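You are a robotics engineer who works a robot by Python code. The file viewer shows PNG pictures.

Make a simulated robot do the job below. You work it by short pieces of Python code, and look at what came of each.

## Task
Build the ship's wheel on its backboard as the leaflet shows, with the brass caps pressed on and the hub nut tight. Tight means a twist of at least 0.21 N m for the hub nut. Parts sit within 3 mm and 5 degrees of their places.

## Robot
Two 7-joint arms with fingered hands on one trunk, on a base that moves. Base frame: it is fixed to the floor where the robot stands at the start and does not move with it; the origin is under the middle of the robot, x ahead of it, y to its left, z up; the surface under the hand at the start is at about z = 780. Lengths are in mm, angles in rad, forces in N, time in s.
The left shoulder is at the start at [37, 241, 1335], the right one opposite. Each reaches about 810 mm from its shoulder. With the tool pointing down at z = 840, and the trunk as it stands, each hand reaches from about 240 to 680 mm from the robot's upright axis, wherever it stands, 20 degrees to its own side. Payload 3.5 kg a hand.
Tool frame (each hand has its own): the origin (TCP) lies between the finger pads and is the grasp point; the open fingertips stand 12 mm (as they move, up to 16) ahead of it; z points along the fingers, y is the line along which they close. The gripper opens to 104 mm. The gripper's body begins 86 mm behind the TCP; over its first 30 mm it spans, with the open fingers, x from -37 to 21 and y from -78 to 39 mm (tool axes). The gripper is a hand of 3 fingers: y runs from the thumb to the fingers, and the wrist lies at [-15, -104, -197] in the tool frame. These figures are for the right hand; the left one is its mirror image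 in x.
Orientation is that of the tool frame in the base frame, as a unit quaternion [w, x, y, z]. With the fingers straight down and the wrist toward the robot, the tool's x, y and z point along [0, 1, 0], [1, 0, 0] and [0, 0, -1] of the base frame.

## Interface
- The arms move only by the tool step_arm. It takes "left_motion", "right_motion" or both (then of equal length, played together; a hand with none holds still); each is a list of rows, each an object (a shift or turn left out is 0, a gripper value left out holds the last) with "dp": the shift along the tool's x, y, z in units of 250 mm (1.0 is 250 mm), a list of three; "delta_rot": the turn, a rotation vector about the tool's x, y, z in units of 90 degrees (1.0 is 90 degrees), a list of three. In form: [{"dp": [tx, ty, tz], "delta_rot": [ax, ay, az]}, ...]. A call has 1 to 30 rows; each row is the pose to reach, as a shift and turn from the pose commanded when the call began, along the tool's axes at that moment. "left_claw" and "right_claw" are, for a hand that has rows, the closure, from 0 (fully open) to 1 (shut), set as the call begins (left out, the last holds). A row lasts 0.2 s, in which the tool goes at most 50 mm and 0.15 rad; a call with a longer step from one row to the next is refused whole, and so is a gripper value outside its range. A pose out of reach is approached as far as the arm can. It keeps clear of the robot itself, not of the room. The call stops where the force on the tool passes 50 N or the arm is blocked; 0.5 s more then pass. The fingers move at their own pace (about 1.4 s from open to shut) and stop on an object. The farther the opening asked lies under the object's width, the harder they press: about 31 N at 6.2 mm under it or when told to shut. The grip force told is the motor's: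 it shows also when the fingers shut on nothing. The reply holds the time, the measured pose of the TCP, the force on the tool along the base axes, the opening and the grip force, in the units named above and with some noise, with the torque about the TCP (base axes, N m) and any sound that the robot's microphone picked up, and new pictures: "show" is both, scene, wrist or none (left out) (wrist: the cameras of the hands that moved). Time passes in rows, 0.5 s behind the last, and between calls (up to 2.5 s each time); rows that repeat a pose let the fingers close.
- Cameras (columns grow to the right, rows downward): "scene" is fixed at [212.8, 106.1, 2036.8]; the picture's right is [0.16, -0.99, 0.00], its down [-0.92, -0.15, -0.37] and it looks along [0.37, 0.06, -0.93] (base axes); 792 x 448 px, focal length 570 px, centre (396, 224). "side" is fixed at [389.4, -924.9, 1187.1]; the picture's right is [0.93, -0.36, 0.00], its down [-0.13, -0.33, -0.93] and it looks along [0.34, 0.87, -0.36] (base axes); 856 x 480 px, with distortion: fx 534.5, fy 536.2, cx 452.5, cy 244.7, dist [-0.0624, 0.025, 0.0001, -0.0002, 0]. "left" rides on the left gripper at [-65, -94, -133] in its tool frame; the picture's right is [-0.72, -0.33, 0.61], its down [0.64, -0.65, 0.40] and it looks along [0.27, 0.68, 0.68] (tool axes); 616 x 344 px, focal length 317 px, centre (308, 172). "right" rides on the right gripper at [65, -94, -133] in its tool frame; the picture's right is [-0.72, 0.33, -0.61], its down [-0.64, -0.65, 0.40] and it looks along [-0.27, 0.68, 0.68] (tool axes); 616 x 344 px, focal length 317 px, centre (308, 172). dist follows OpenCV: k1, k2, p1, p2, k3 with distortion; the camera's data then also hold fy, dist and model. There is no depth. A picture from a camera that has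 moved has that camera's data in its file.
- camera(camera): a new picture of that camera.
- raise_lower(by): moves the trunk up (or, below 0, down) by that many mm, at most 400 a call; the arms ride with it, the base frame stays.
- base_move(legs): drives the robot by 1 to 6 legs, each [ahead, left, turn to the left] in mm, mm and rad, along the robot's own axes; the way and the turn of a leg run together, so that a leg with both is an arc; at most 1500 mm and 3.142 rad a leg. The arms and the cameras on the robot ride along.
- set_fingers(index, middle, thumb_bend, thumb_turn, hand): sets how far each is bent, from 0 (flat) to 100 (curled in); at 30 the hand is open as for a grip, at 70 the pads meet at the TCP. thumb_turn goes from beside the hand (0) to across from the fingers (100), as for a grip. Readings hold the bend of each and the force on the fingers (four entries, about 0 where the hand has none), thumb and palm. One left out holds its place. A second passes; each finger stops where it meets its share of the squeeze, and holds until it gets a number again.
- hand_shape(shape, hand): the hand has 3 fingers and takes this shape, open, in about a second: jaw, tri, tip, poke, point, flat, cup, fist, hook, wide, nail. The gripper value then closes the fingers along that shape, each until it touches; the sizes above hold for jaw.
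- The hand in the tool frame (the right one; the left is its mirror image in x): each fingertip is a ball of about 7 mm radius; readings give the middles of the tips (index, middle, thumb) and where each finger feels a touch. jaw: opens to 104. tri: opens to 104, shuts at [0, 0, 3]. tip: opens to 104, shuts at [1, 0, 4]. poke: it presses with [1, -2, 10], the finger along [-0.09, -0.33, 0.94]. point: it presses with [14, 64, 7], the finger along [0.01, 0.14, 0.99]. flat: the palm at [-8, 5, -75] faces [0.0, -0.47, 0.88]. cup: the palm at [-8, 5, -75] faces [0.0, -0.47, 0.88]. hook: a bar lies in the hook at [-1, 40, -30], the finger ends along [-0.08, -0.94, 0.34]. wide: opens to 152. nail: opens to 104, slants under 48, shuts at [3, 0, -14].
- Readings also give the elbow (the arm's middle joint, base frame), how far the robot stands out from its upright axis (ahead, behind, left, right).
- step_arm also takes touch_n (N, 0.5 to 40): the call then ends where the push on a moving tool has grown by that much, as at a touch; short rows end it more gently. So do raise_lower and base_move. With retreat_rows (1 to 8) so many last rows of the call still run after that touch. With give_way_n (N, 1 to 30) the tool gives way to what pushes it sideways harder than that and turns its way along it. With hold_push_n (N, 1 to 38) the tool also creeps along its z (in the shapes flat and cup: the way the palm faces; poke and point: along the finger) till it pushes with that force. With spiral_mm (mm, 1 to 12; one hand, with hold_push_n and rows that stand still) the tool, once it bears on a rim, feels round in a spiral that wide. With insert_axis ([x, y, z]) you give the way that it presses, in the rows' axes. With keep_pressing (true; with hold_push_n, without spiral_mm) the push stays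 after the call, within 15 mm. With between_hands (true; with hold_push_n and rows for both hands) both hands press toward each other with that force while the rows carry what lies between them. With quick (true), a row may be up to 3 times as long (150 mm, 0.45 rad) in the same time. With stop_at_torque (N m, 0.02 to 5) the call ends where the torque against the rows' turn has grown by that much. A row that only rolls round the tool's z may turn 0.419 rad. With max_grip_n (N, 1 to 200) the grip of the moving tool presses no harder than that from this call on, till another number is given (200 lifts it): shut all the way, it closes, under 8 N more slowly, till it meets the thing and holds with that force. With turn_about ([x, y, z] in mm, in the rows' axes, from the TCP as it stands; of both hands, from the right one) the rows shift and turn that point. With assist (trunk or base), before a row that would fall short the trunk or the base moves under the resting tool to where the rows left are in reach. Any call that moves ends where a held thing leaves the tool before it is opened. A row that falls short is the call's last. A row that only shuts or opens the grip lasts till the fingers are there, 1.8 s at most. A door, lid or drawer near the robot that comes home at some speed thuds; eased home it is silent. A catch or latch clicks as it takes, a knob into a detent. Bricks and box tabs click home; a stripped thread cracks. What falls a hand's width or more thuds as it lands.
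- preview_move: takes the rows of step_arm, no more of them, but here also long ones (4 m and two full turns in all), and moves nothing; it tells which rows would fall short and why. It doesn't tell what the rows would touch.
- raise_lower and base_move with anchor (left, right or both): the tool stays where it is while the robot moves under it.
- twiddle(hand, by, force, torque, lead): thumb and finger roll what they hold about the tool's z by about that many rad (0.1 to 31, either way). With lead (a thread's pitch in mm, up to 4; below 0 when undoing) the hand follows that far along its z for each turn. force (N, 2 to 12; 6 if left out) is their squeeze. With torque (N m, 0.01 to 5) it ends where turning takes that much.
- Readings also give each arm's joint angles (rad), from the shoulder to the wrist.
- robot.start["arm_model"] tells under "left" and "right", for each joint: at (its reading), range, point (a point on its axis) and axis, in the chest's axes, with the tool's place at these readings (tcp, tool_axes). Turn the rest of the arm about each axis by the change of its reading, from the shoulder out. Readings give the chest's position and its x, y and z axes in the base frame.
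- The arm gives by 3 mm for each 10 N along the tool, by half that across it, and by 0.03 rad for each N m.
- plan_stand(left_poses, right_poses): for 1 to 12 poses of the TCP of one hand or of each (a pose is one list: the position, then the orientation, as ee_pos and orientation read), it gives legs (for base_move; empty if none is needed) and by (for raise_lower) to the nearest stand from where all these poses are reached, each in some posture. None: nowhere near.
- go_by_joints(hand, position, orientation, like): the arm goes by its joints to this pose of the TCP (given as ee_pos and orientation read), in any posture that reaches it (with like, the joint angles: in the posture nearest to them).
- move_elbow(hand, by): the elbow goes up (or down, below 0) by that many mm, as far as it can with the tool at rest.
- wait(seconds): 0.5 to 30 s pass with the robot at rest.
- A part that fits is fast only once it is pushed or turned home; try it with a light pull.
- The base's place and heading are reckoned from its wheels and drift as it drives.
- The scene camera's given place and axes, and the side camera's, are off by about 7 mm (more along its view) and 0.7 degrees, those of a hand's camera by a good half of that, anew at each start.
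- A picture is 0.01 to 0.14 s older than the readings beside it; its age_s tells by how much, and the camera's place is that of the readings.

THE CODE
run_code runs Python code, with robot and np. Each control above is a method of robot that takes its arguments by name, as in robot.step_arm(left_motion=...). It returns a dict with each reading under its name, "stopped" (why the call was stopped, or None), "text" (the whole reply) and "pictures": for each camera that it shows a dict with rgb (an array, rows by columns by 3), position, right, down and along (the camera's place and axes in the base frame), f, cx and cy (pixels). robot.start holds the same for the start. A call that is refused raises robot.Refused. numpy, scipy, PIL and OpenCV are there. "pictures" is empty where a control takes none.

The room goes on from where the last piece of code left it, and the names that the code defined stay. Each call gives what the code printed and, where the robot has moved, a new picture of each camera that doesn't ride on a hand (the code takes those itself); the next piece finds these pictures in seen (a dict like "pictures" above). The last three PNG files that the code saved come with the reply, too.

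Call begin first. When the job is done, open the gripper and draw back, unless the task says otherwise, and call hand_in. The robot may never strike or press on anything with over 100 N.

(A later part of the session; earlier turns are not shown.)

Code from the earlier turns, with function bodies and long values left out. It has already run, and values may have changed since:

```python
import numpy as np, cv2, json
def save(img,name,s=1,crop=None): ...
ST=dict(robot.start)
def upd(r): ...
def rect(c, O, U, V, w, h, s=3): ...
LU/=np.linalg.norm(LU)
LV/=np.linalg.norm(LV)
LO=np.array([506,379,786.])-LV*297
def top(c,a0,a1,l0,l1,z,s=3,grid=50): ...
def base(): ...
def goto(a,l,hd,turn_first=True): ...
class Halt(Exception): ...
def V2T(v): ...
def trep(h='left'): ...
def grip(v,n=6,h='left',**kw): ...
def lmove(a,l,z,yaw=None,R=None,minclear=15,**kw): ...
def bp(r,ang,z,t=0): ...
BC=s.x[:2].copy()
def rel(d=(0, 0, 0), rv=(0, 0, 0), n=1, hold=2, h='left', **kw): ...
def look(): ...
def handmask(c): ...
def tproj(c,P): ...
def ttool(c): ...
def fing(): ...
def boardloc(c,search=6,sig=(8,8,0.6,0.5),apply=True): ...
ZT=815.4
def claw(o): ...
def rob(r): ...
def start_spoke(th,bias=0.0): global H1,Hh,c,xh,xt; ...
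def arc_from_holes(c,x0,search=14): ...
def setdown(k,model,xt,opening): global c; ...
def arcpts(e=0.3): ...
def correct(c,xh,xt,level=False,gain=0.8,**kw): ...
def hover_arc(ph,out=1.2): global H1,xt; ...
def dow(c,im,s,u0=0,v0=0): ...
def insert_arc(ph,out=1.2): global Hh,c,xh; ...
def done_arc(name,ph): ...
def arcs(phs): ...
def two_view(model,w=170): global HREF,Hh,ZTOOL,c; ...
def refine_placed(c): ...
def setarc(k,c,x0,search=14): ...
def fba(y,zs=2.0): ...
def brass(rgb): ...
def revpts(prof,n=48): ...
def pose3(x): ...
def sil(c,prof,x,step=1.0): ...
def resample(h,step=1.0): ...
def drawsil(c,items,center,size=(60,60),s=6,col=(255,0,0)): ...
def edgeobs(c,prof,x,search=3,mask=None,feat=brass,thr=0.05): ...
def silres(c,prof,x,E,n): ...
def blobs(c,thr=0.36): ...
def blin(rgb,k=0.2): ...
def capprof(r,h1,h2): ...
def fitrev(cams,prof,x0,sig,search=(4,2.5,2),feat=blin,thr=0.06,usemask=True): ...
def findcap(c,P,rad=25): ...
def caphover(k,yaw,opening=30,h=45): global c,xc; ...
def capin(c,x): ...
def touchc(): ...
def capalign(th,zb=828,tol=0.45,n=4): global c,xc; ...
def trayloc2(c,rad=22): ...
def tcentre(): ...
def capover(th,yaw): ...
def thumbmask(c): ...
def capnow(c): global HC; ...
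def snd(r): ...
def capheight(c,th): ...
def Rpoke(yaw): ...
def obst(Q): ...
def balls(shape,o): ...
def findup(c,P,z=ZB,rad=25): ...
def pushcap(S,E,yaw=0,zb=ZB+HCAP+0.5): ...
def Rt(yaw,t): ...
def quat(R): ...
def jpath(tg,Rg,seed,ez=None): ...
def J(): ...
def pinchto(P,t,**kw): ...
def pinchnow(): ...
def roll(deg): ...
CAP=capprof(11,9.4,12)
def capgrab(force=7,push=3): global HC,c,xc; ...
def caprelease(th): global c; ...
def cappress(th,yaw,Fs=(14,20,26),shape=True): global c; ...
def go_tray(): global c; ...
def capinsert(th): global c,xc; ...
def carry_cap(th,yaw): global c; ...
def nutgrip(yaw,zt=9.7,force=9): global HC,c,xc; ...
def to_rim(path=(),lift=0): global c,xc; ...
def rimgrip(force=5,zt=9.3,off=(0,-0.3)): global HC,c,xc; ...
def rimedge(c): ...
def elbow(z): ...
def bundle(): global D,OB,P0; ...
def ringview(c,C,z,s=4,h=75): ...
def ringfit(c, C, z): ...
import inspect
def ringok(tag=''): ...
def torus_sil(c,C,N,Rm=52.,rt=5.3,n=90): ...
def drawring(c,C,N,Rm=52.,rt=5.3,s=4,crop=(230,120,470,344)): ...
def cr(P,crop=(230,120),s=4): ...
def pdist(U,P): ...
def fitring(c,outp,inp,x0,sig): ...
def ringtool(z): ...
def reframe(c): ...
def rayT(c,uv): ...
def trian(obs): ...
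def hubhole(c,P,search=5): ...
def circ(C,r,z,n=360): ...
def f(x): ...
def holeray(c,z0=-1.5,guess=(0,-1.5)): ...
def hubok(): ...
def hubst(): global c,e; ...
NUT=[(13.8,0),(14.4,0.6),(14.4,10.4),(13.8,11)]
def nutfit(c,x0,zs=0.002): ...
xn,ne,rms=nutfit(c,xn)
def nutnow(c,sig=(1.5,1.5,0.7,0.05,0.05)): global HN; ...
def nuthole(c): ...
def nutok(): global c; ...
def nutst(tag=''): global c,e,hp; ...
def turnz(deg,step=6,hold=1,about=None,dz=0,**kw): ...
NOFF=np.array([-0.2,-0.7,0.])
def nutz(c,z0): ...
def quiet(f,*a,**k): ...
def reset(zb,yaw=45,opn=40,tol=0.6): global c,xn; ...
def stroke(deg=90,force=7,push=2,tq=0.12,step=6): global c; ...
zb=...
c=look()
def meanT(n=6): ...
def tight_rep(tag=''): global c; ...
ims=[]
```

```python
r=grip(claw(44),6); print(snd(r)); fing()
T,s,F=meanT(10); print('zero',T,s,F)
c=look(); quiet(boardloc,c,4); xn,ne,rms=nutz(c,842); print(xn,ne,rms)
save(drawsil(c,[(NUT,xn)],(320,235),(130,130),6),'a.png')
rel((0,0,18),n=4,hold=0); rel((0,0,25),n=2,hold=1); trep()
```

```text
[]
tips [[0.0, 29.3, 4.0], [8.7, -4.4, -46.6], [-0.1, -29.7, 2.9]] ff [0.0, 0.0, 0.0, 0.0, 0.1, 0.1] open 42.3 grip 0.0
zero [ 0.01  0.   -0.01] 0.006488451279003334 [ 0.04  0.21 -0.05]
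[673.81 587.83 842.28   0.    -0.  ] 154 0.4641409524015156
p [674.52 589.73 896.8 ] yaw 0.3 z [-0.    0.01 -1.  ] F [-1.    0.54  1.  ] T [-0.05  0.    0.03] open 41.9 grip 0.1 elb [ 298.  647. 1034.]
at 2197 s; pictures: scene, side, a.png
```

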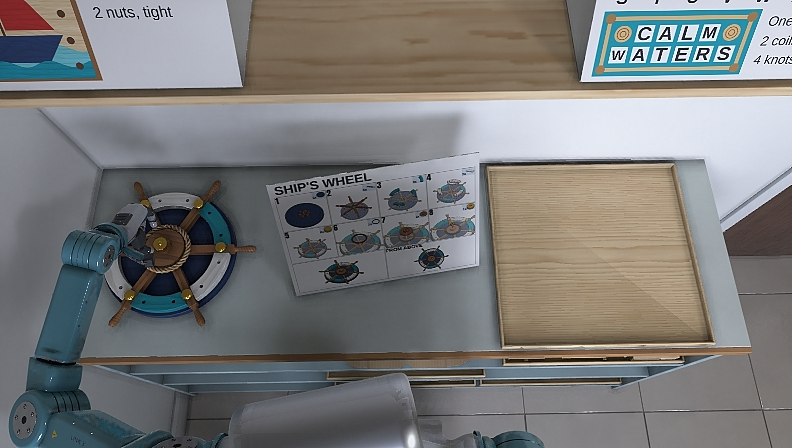

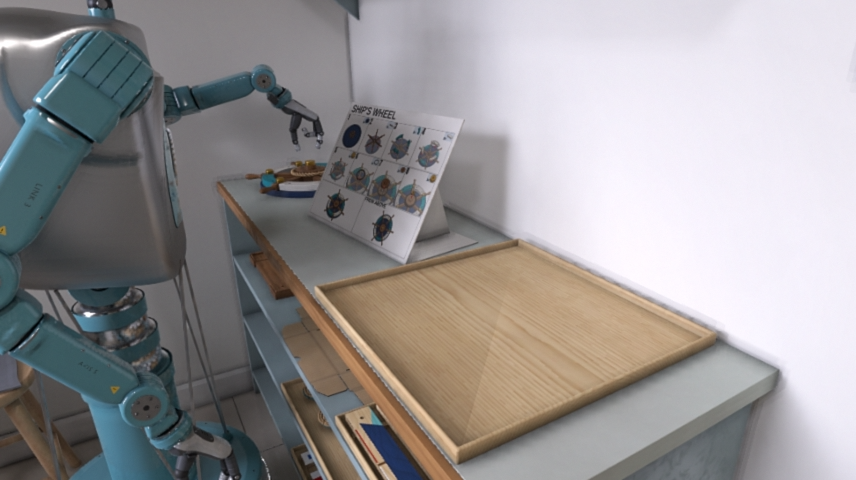

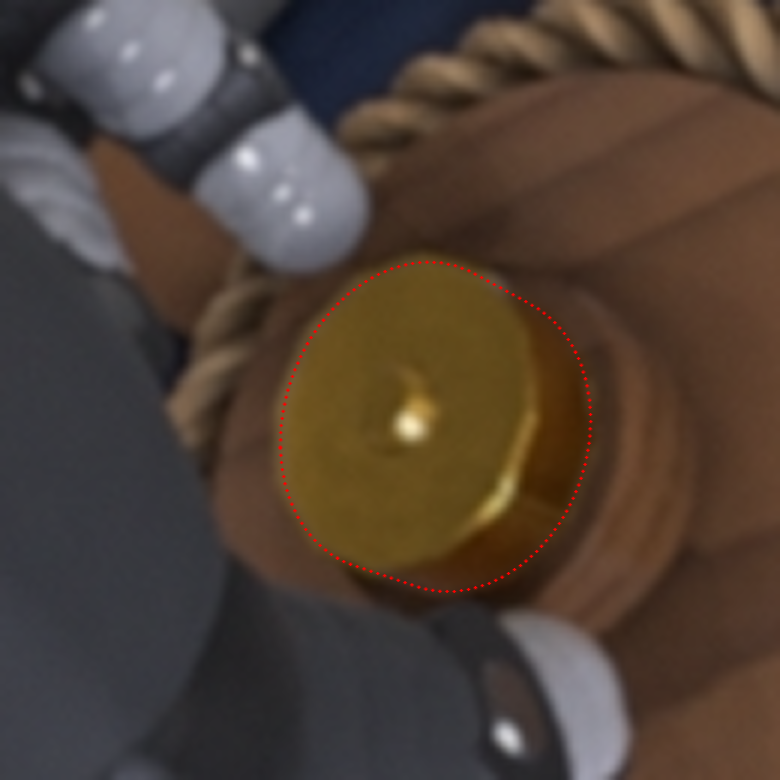

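```python
FV=[]
for (a,l,z,yw) in [(640,600,985,0),(690,640,960,-20),(620,600,950,20)]:
    try: lmove(a,l,z,yw,hold=2)
    except Halt as ex: print(ex); continue
    print(J()); c=look(); boardloc(c,4); c['m2']=thumbmask(c)
    for th in (30,90,150,210,270,330):
        P=bp(125,th,ZT);u=tproj(c,P+[0,0,6])[0]
        if not(15<u[0]<600 and 15<u[1]<330) or cv2.dilate(handmask(c),np.ones((25,25)))[int(u[1]),int(u[0])]: continue
        x,ne,rms=fitrev(c,CAP,P,(0.3,0.3,2,0.01,0.01)); print('  cap',th,(x[:3]-P).round(1),ne,round(rms,2))
    c['top']=top(c,BC[0]-210,BC[0]+210,BC[1]-210,BC[1]+210,ZT,1.7,0); FV.append(c)
save(np.hstack([k['top'] for k in FV[:2]]),'a.png'); save(FV[0],'b.png',2); save(FV[-1],'c.png',2)
```

```text
[ 0.71  1.27 -0.2   1.79  1.2  -1.35  0.29] [ 279.  664. 1078.]
None
boardloc ['T10', 'T11', 'T21', 'W30', 'W31', 'W20', 'W21'] y [ 0.01 -0.28  0.7  -0.01] res [0.1 0.4 0.1 0.2 0.1 0.4 0.1]
  cap 210 [ 0.3  0.6 -0.6] 108 0.45
  cap 270 [ 1.2  0.1 -2.4] 78 0.43
  cap 330 [0.7 0.2 0.3] 62 0.63
[ 0.98  1.06 -0.31  1.29  1.31 -1.38 -0.42] [ 337.  638. 1061.]
None
boardloc ['T10', 'T11', 'T20', 'W30', 'W20', 'W21'] y [ 0.23  0.42  0.08 -0.  ] res [0.2 0.3 0.1 0.4 0.1 0.2]
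  cap 30 [ 0.9  0.2 -0.2] 67 0.6
  cap 270 [ 0.6 -0.3 -1.4] 93 0.41
  cap 330 [ 1.1 -0.  -1. ] 70 0.55
[ 0.53  1.31 -0.18  1.97  0.95 -1.37  0.79] [ 262.  671. 1082.]
None
boardloc ['T10', 'T11', 'T20', 'T21', 'W30', 'W31', 'W20', 'W21'] y [ 0.01 -0.48 -0.    0.06] res [0.1 0.4 0.2 0.2 0.1 0.1 0.2 0.1]
  cap 30 [ 0.4 -0.   0.4] 55 0.61
  cap 270 [ 1.3  0.3 -2.4] 92 0.4
  cap 330 [ 1.7  0.8 -1.2] 72 0.58
at 2201 s; pictures: scene, side, a.png, b.png, c.png
```

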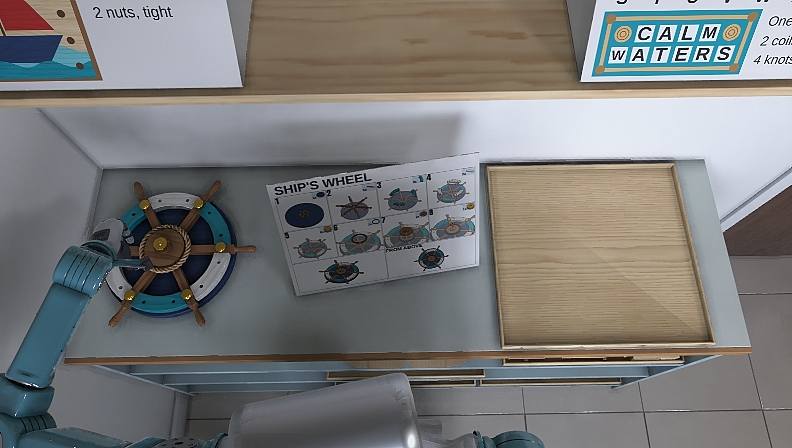

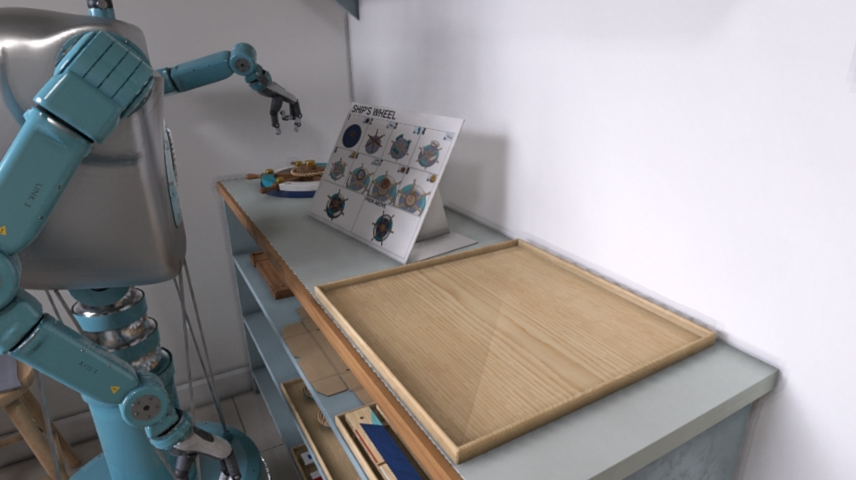

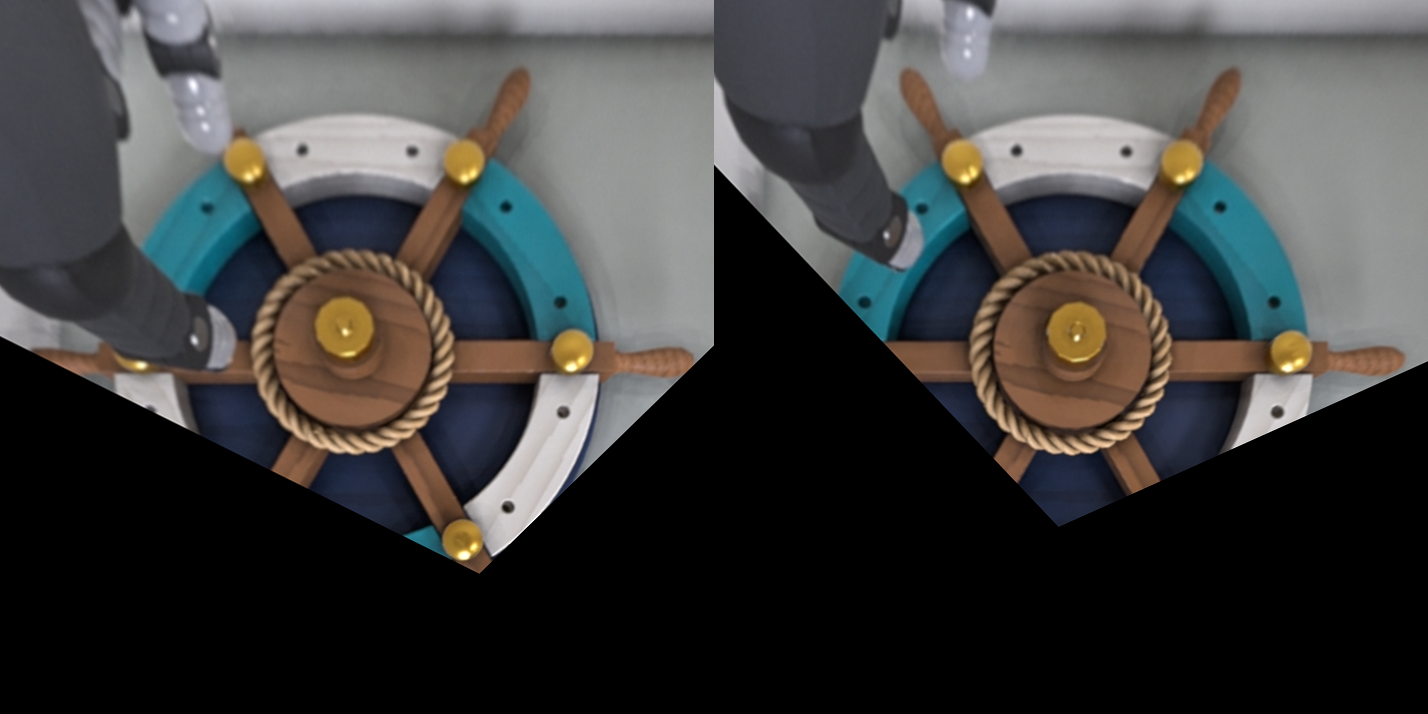

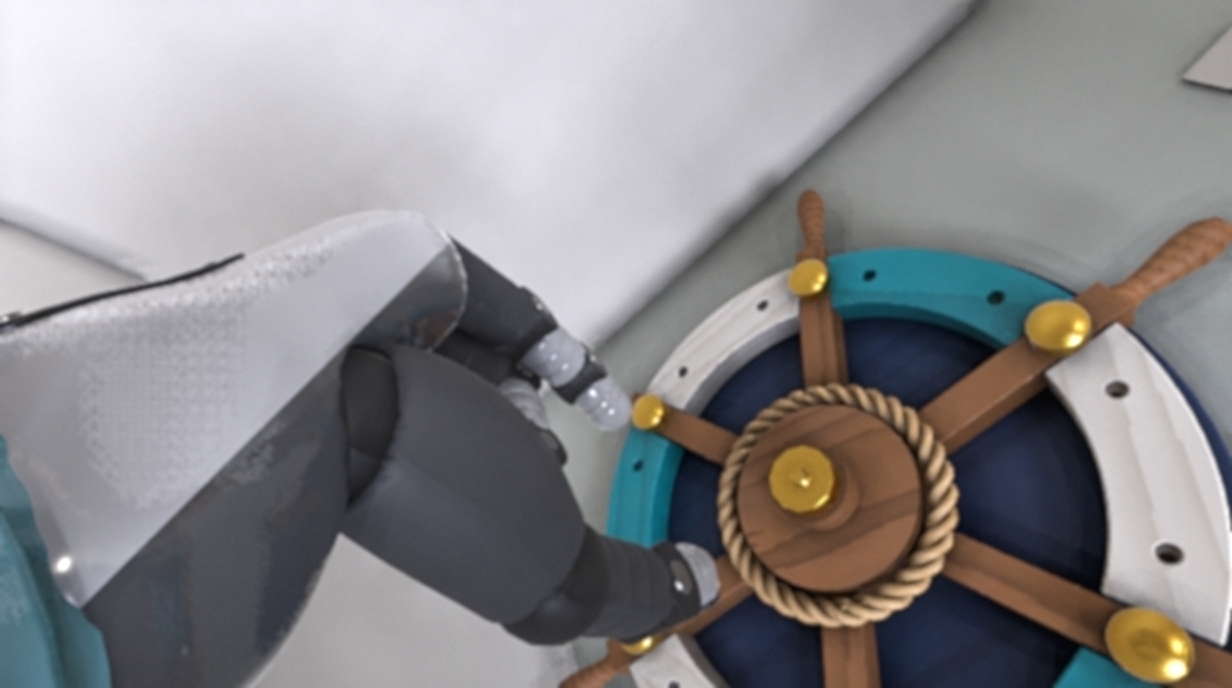

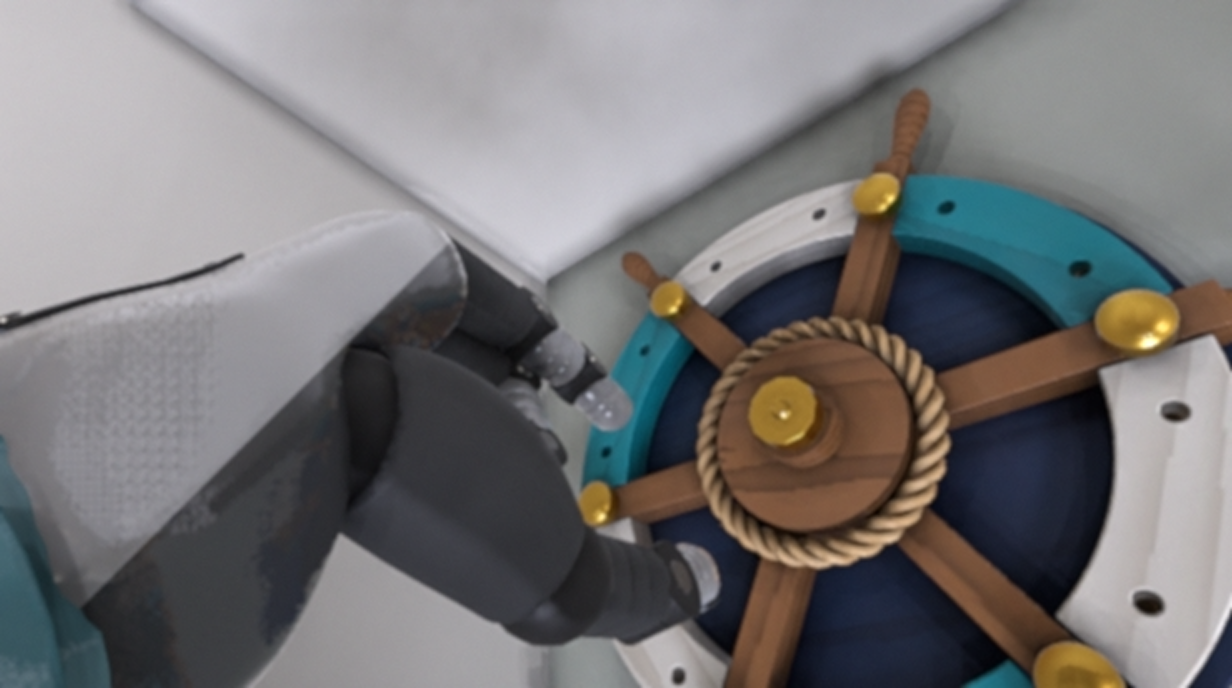

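```python
lmove(630,500,950,0); lmove(570,400,950,-10); print(J())
b=base(); goto(b[0]-25,0,0); 
c=look(); save(c,'a.png',2.2)
print(LO,LU,LV)
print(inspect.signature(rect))
```

```text
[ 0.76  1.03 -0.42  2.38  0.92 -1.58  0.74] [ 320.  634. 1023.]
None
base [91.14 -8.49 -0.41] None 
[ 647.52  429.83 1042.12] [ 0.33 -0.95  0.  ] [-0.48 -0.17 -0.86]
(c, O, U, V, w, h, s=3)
at 2204 s; pictures: scene, side, a.png
```

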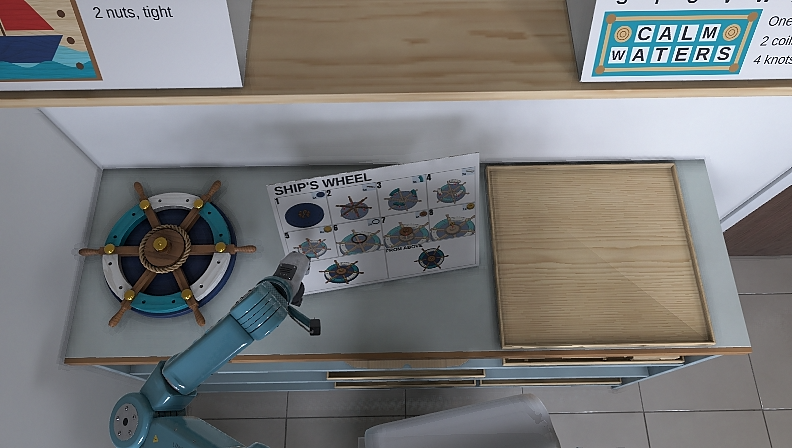

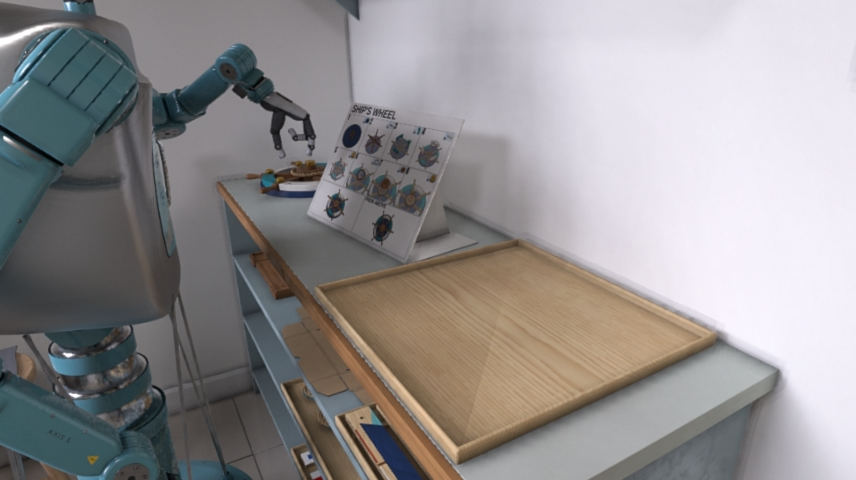

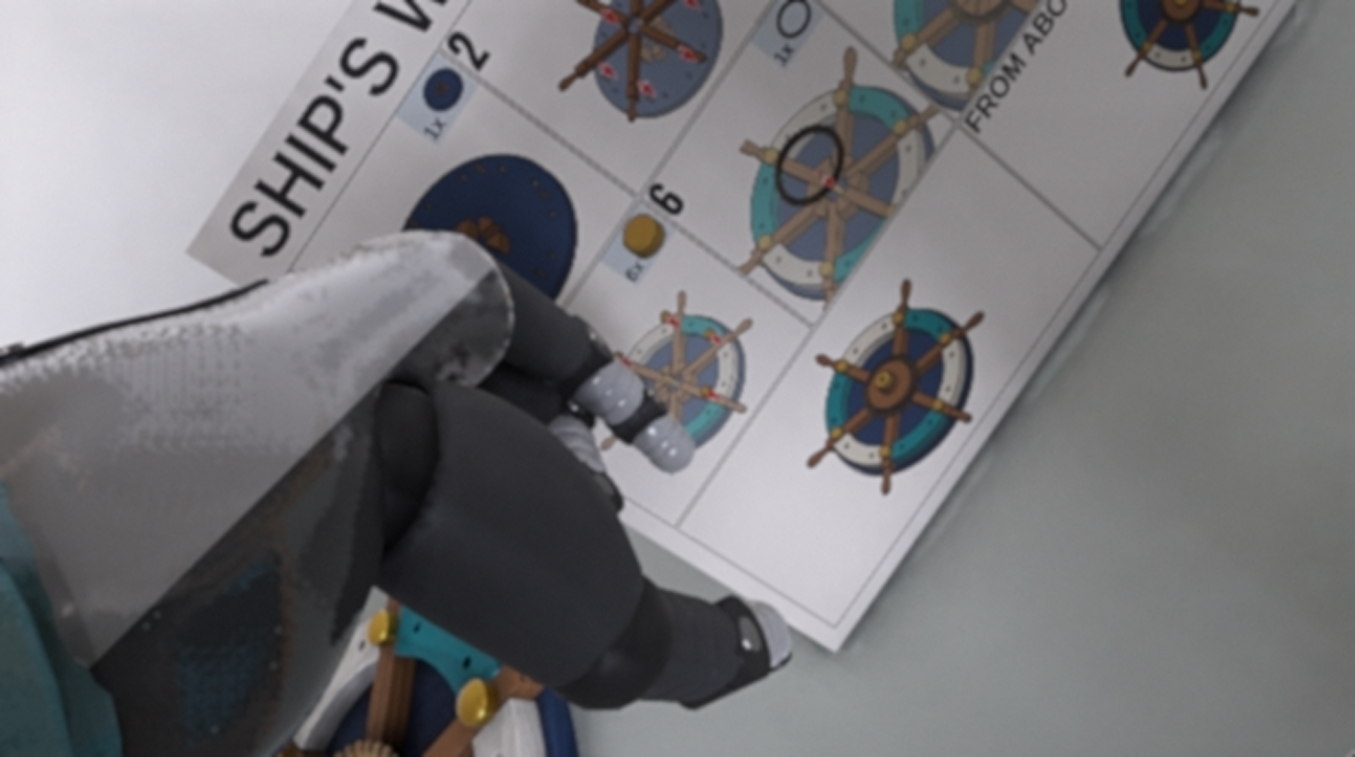

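```python
b=base(); goto(b[0],-170,0)
c=look(); A1=rect(c,np.array(LO),np.array(LU),np.array(LV),440,310,3); save(A1,'a.png')
grip(0.0,6); fing()
b=base(); goto(b[0]-170,b[1],0); trep()
sc=robot.camera(camera='scene')['pictures']['scene']; save(sc,'b.png',5,crop=(70,165,270,340))
A0=robot.start['pictures']['scene']['rgb']; save(np.vstack([A0,sc['rgb']]),'c.png',1.3)
```

```text
base [  92.3  -163.14   -0.41] None 
tips [[0.4, 57.7, 2.0], [8.7, -4.4, -46.6], [0.0, -58.8, 1.8]] ff [0.1, 0.0, 0.0, 0.1, 0.0, 0.0] open 98.6 grip 0.1
base [ -77.27 -167.06    0.51] None 
p [368.27  99.85 948.4 ] yaw -9.5 z [ 0.  0. -1.] F [0.36 0.22 0.5 ] T [-0.01 -0.01 -0.03] open 98.6 grip 0.0 elb [ 116.  332. 1026.]
at 2215 s; pictures: scene, side, a.png, b.png, c.png
```

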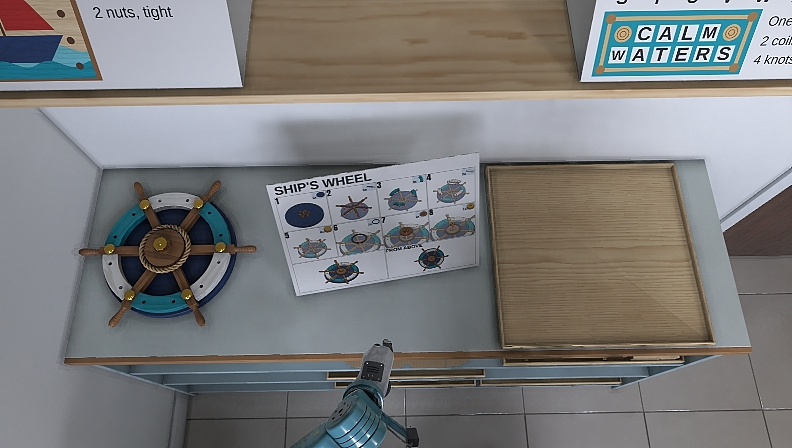

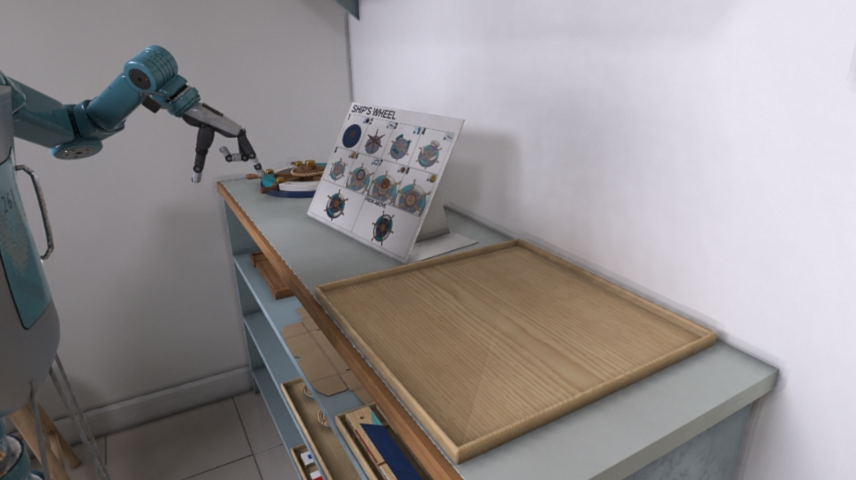

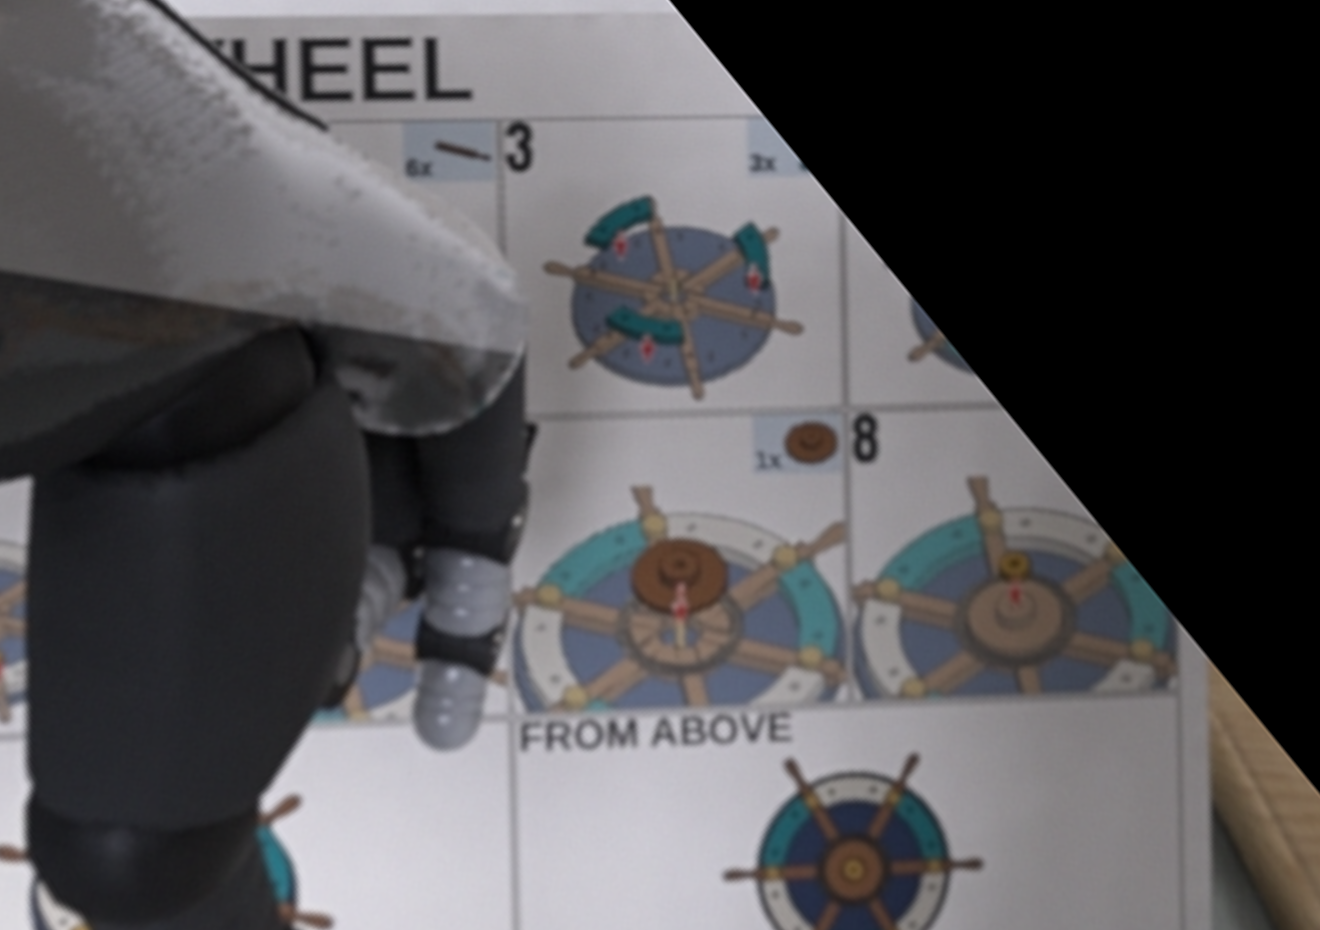

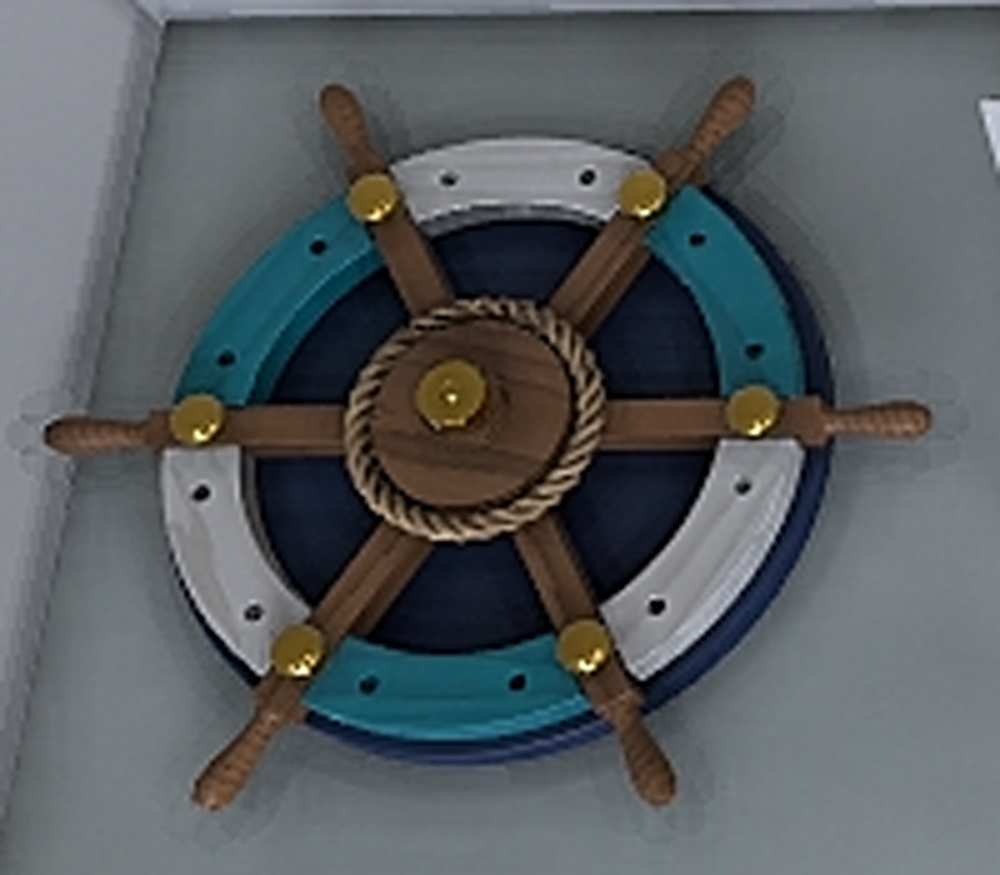

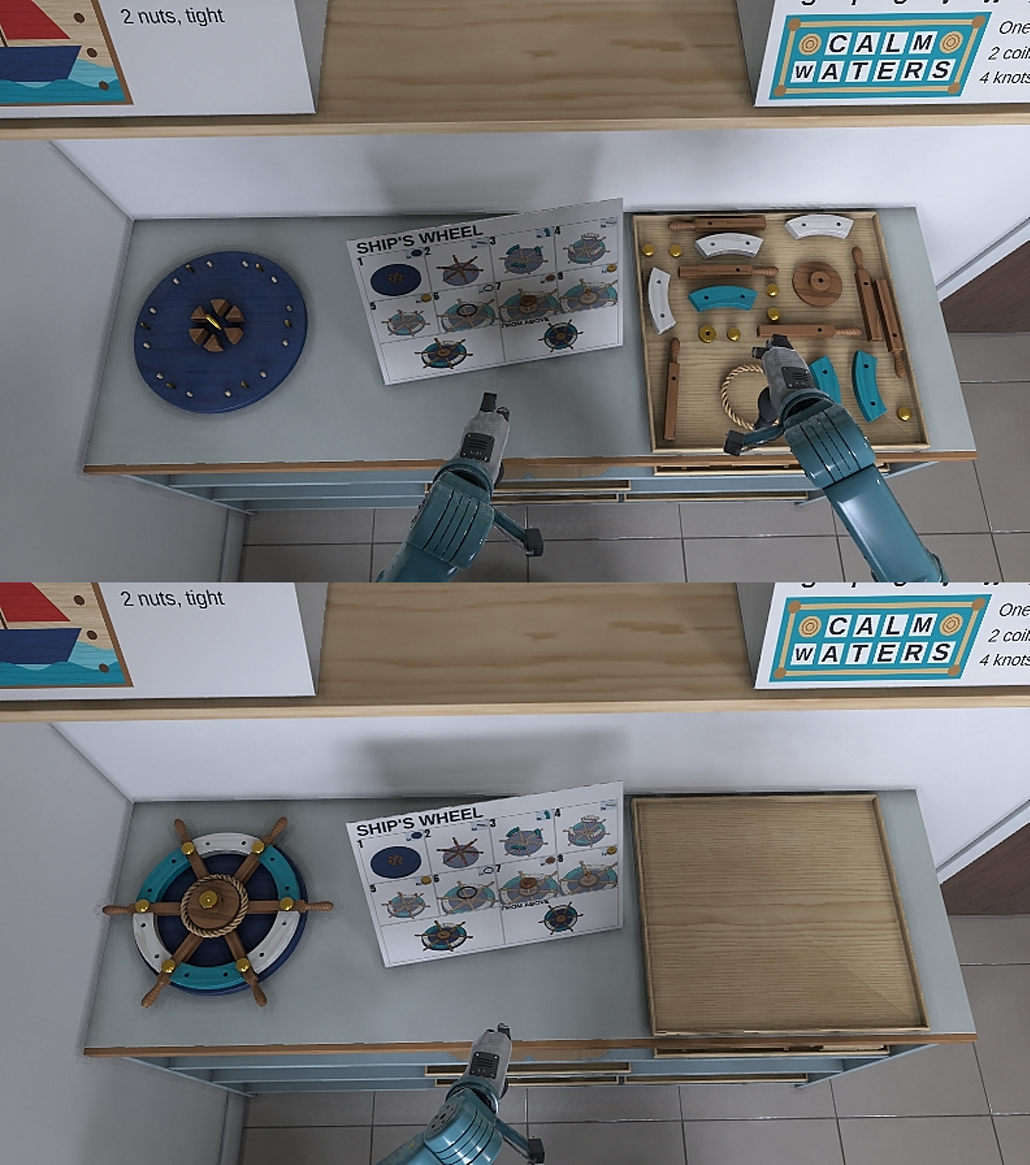

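```python
r=grip(0.0,7,h='right'); print(r['stopped'],r['right_opening'],r['left_opening'],r['right_finger forces'],r['left_finger forces'],snd(r))
```

```text
None 99.4 98.6 [0.0, 0.0, 0.0, 0.1, 0.0, 0.1] [0.0, 0.1, 0.1, 0.0, 0.0, 0.0] []
at 2222 s; pictures: scene, side
```

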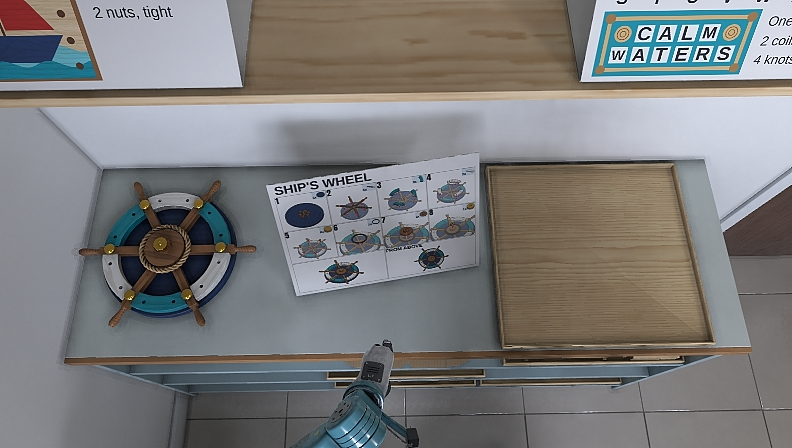

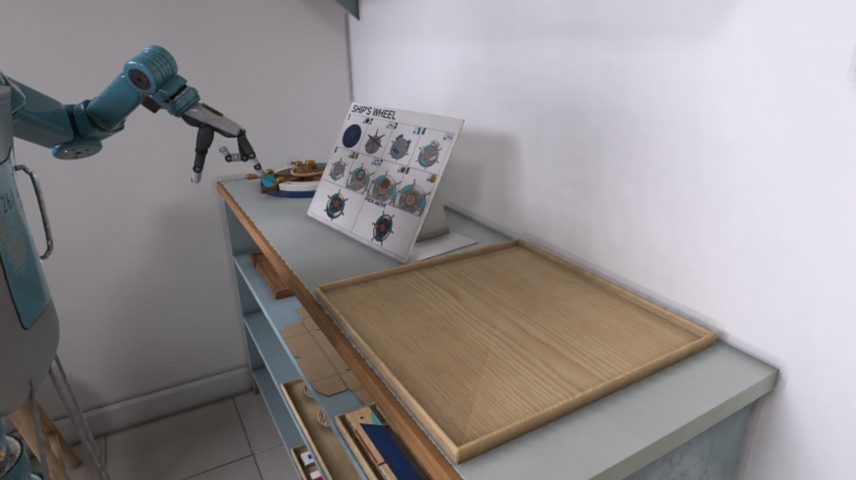

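Request:
hand_in()

```text
Handed in.
```

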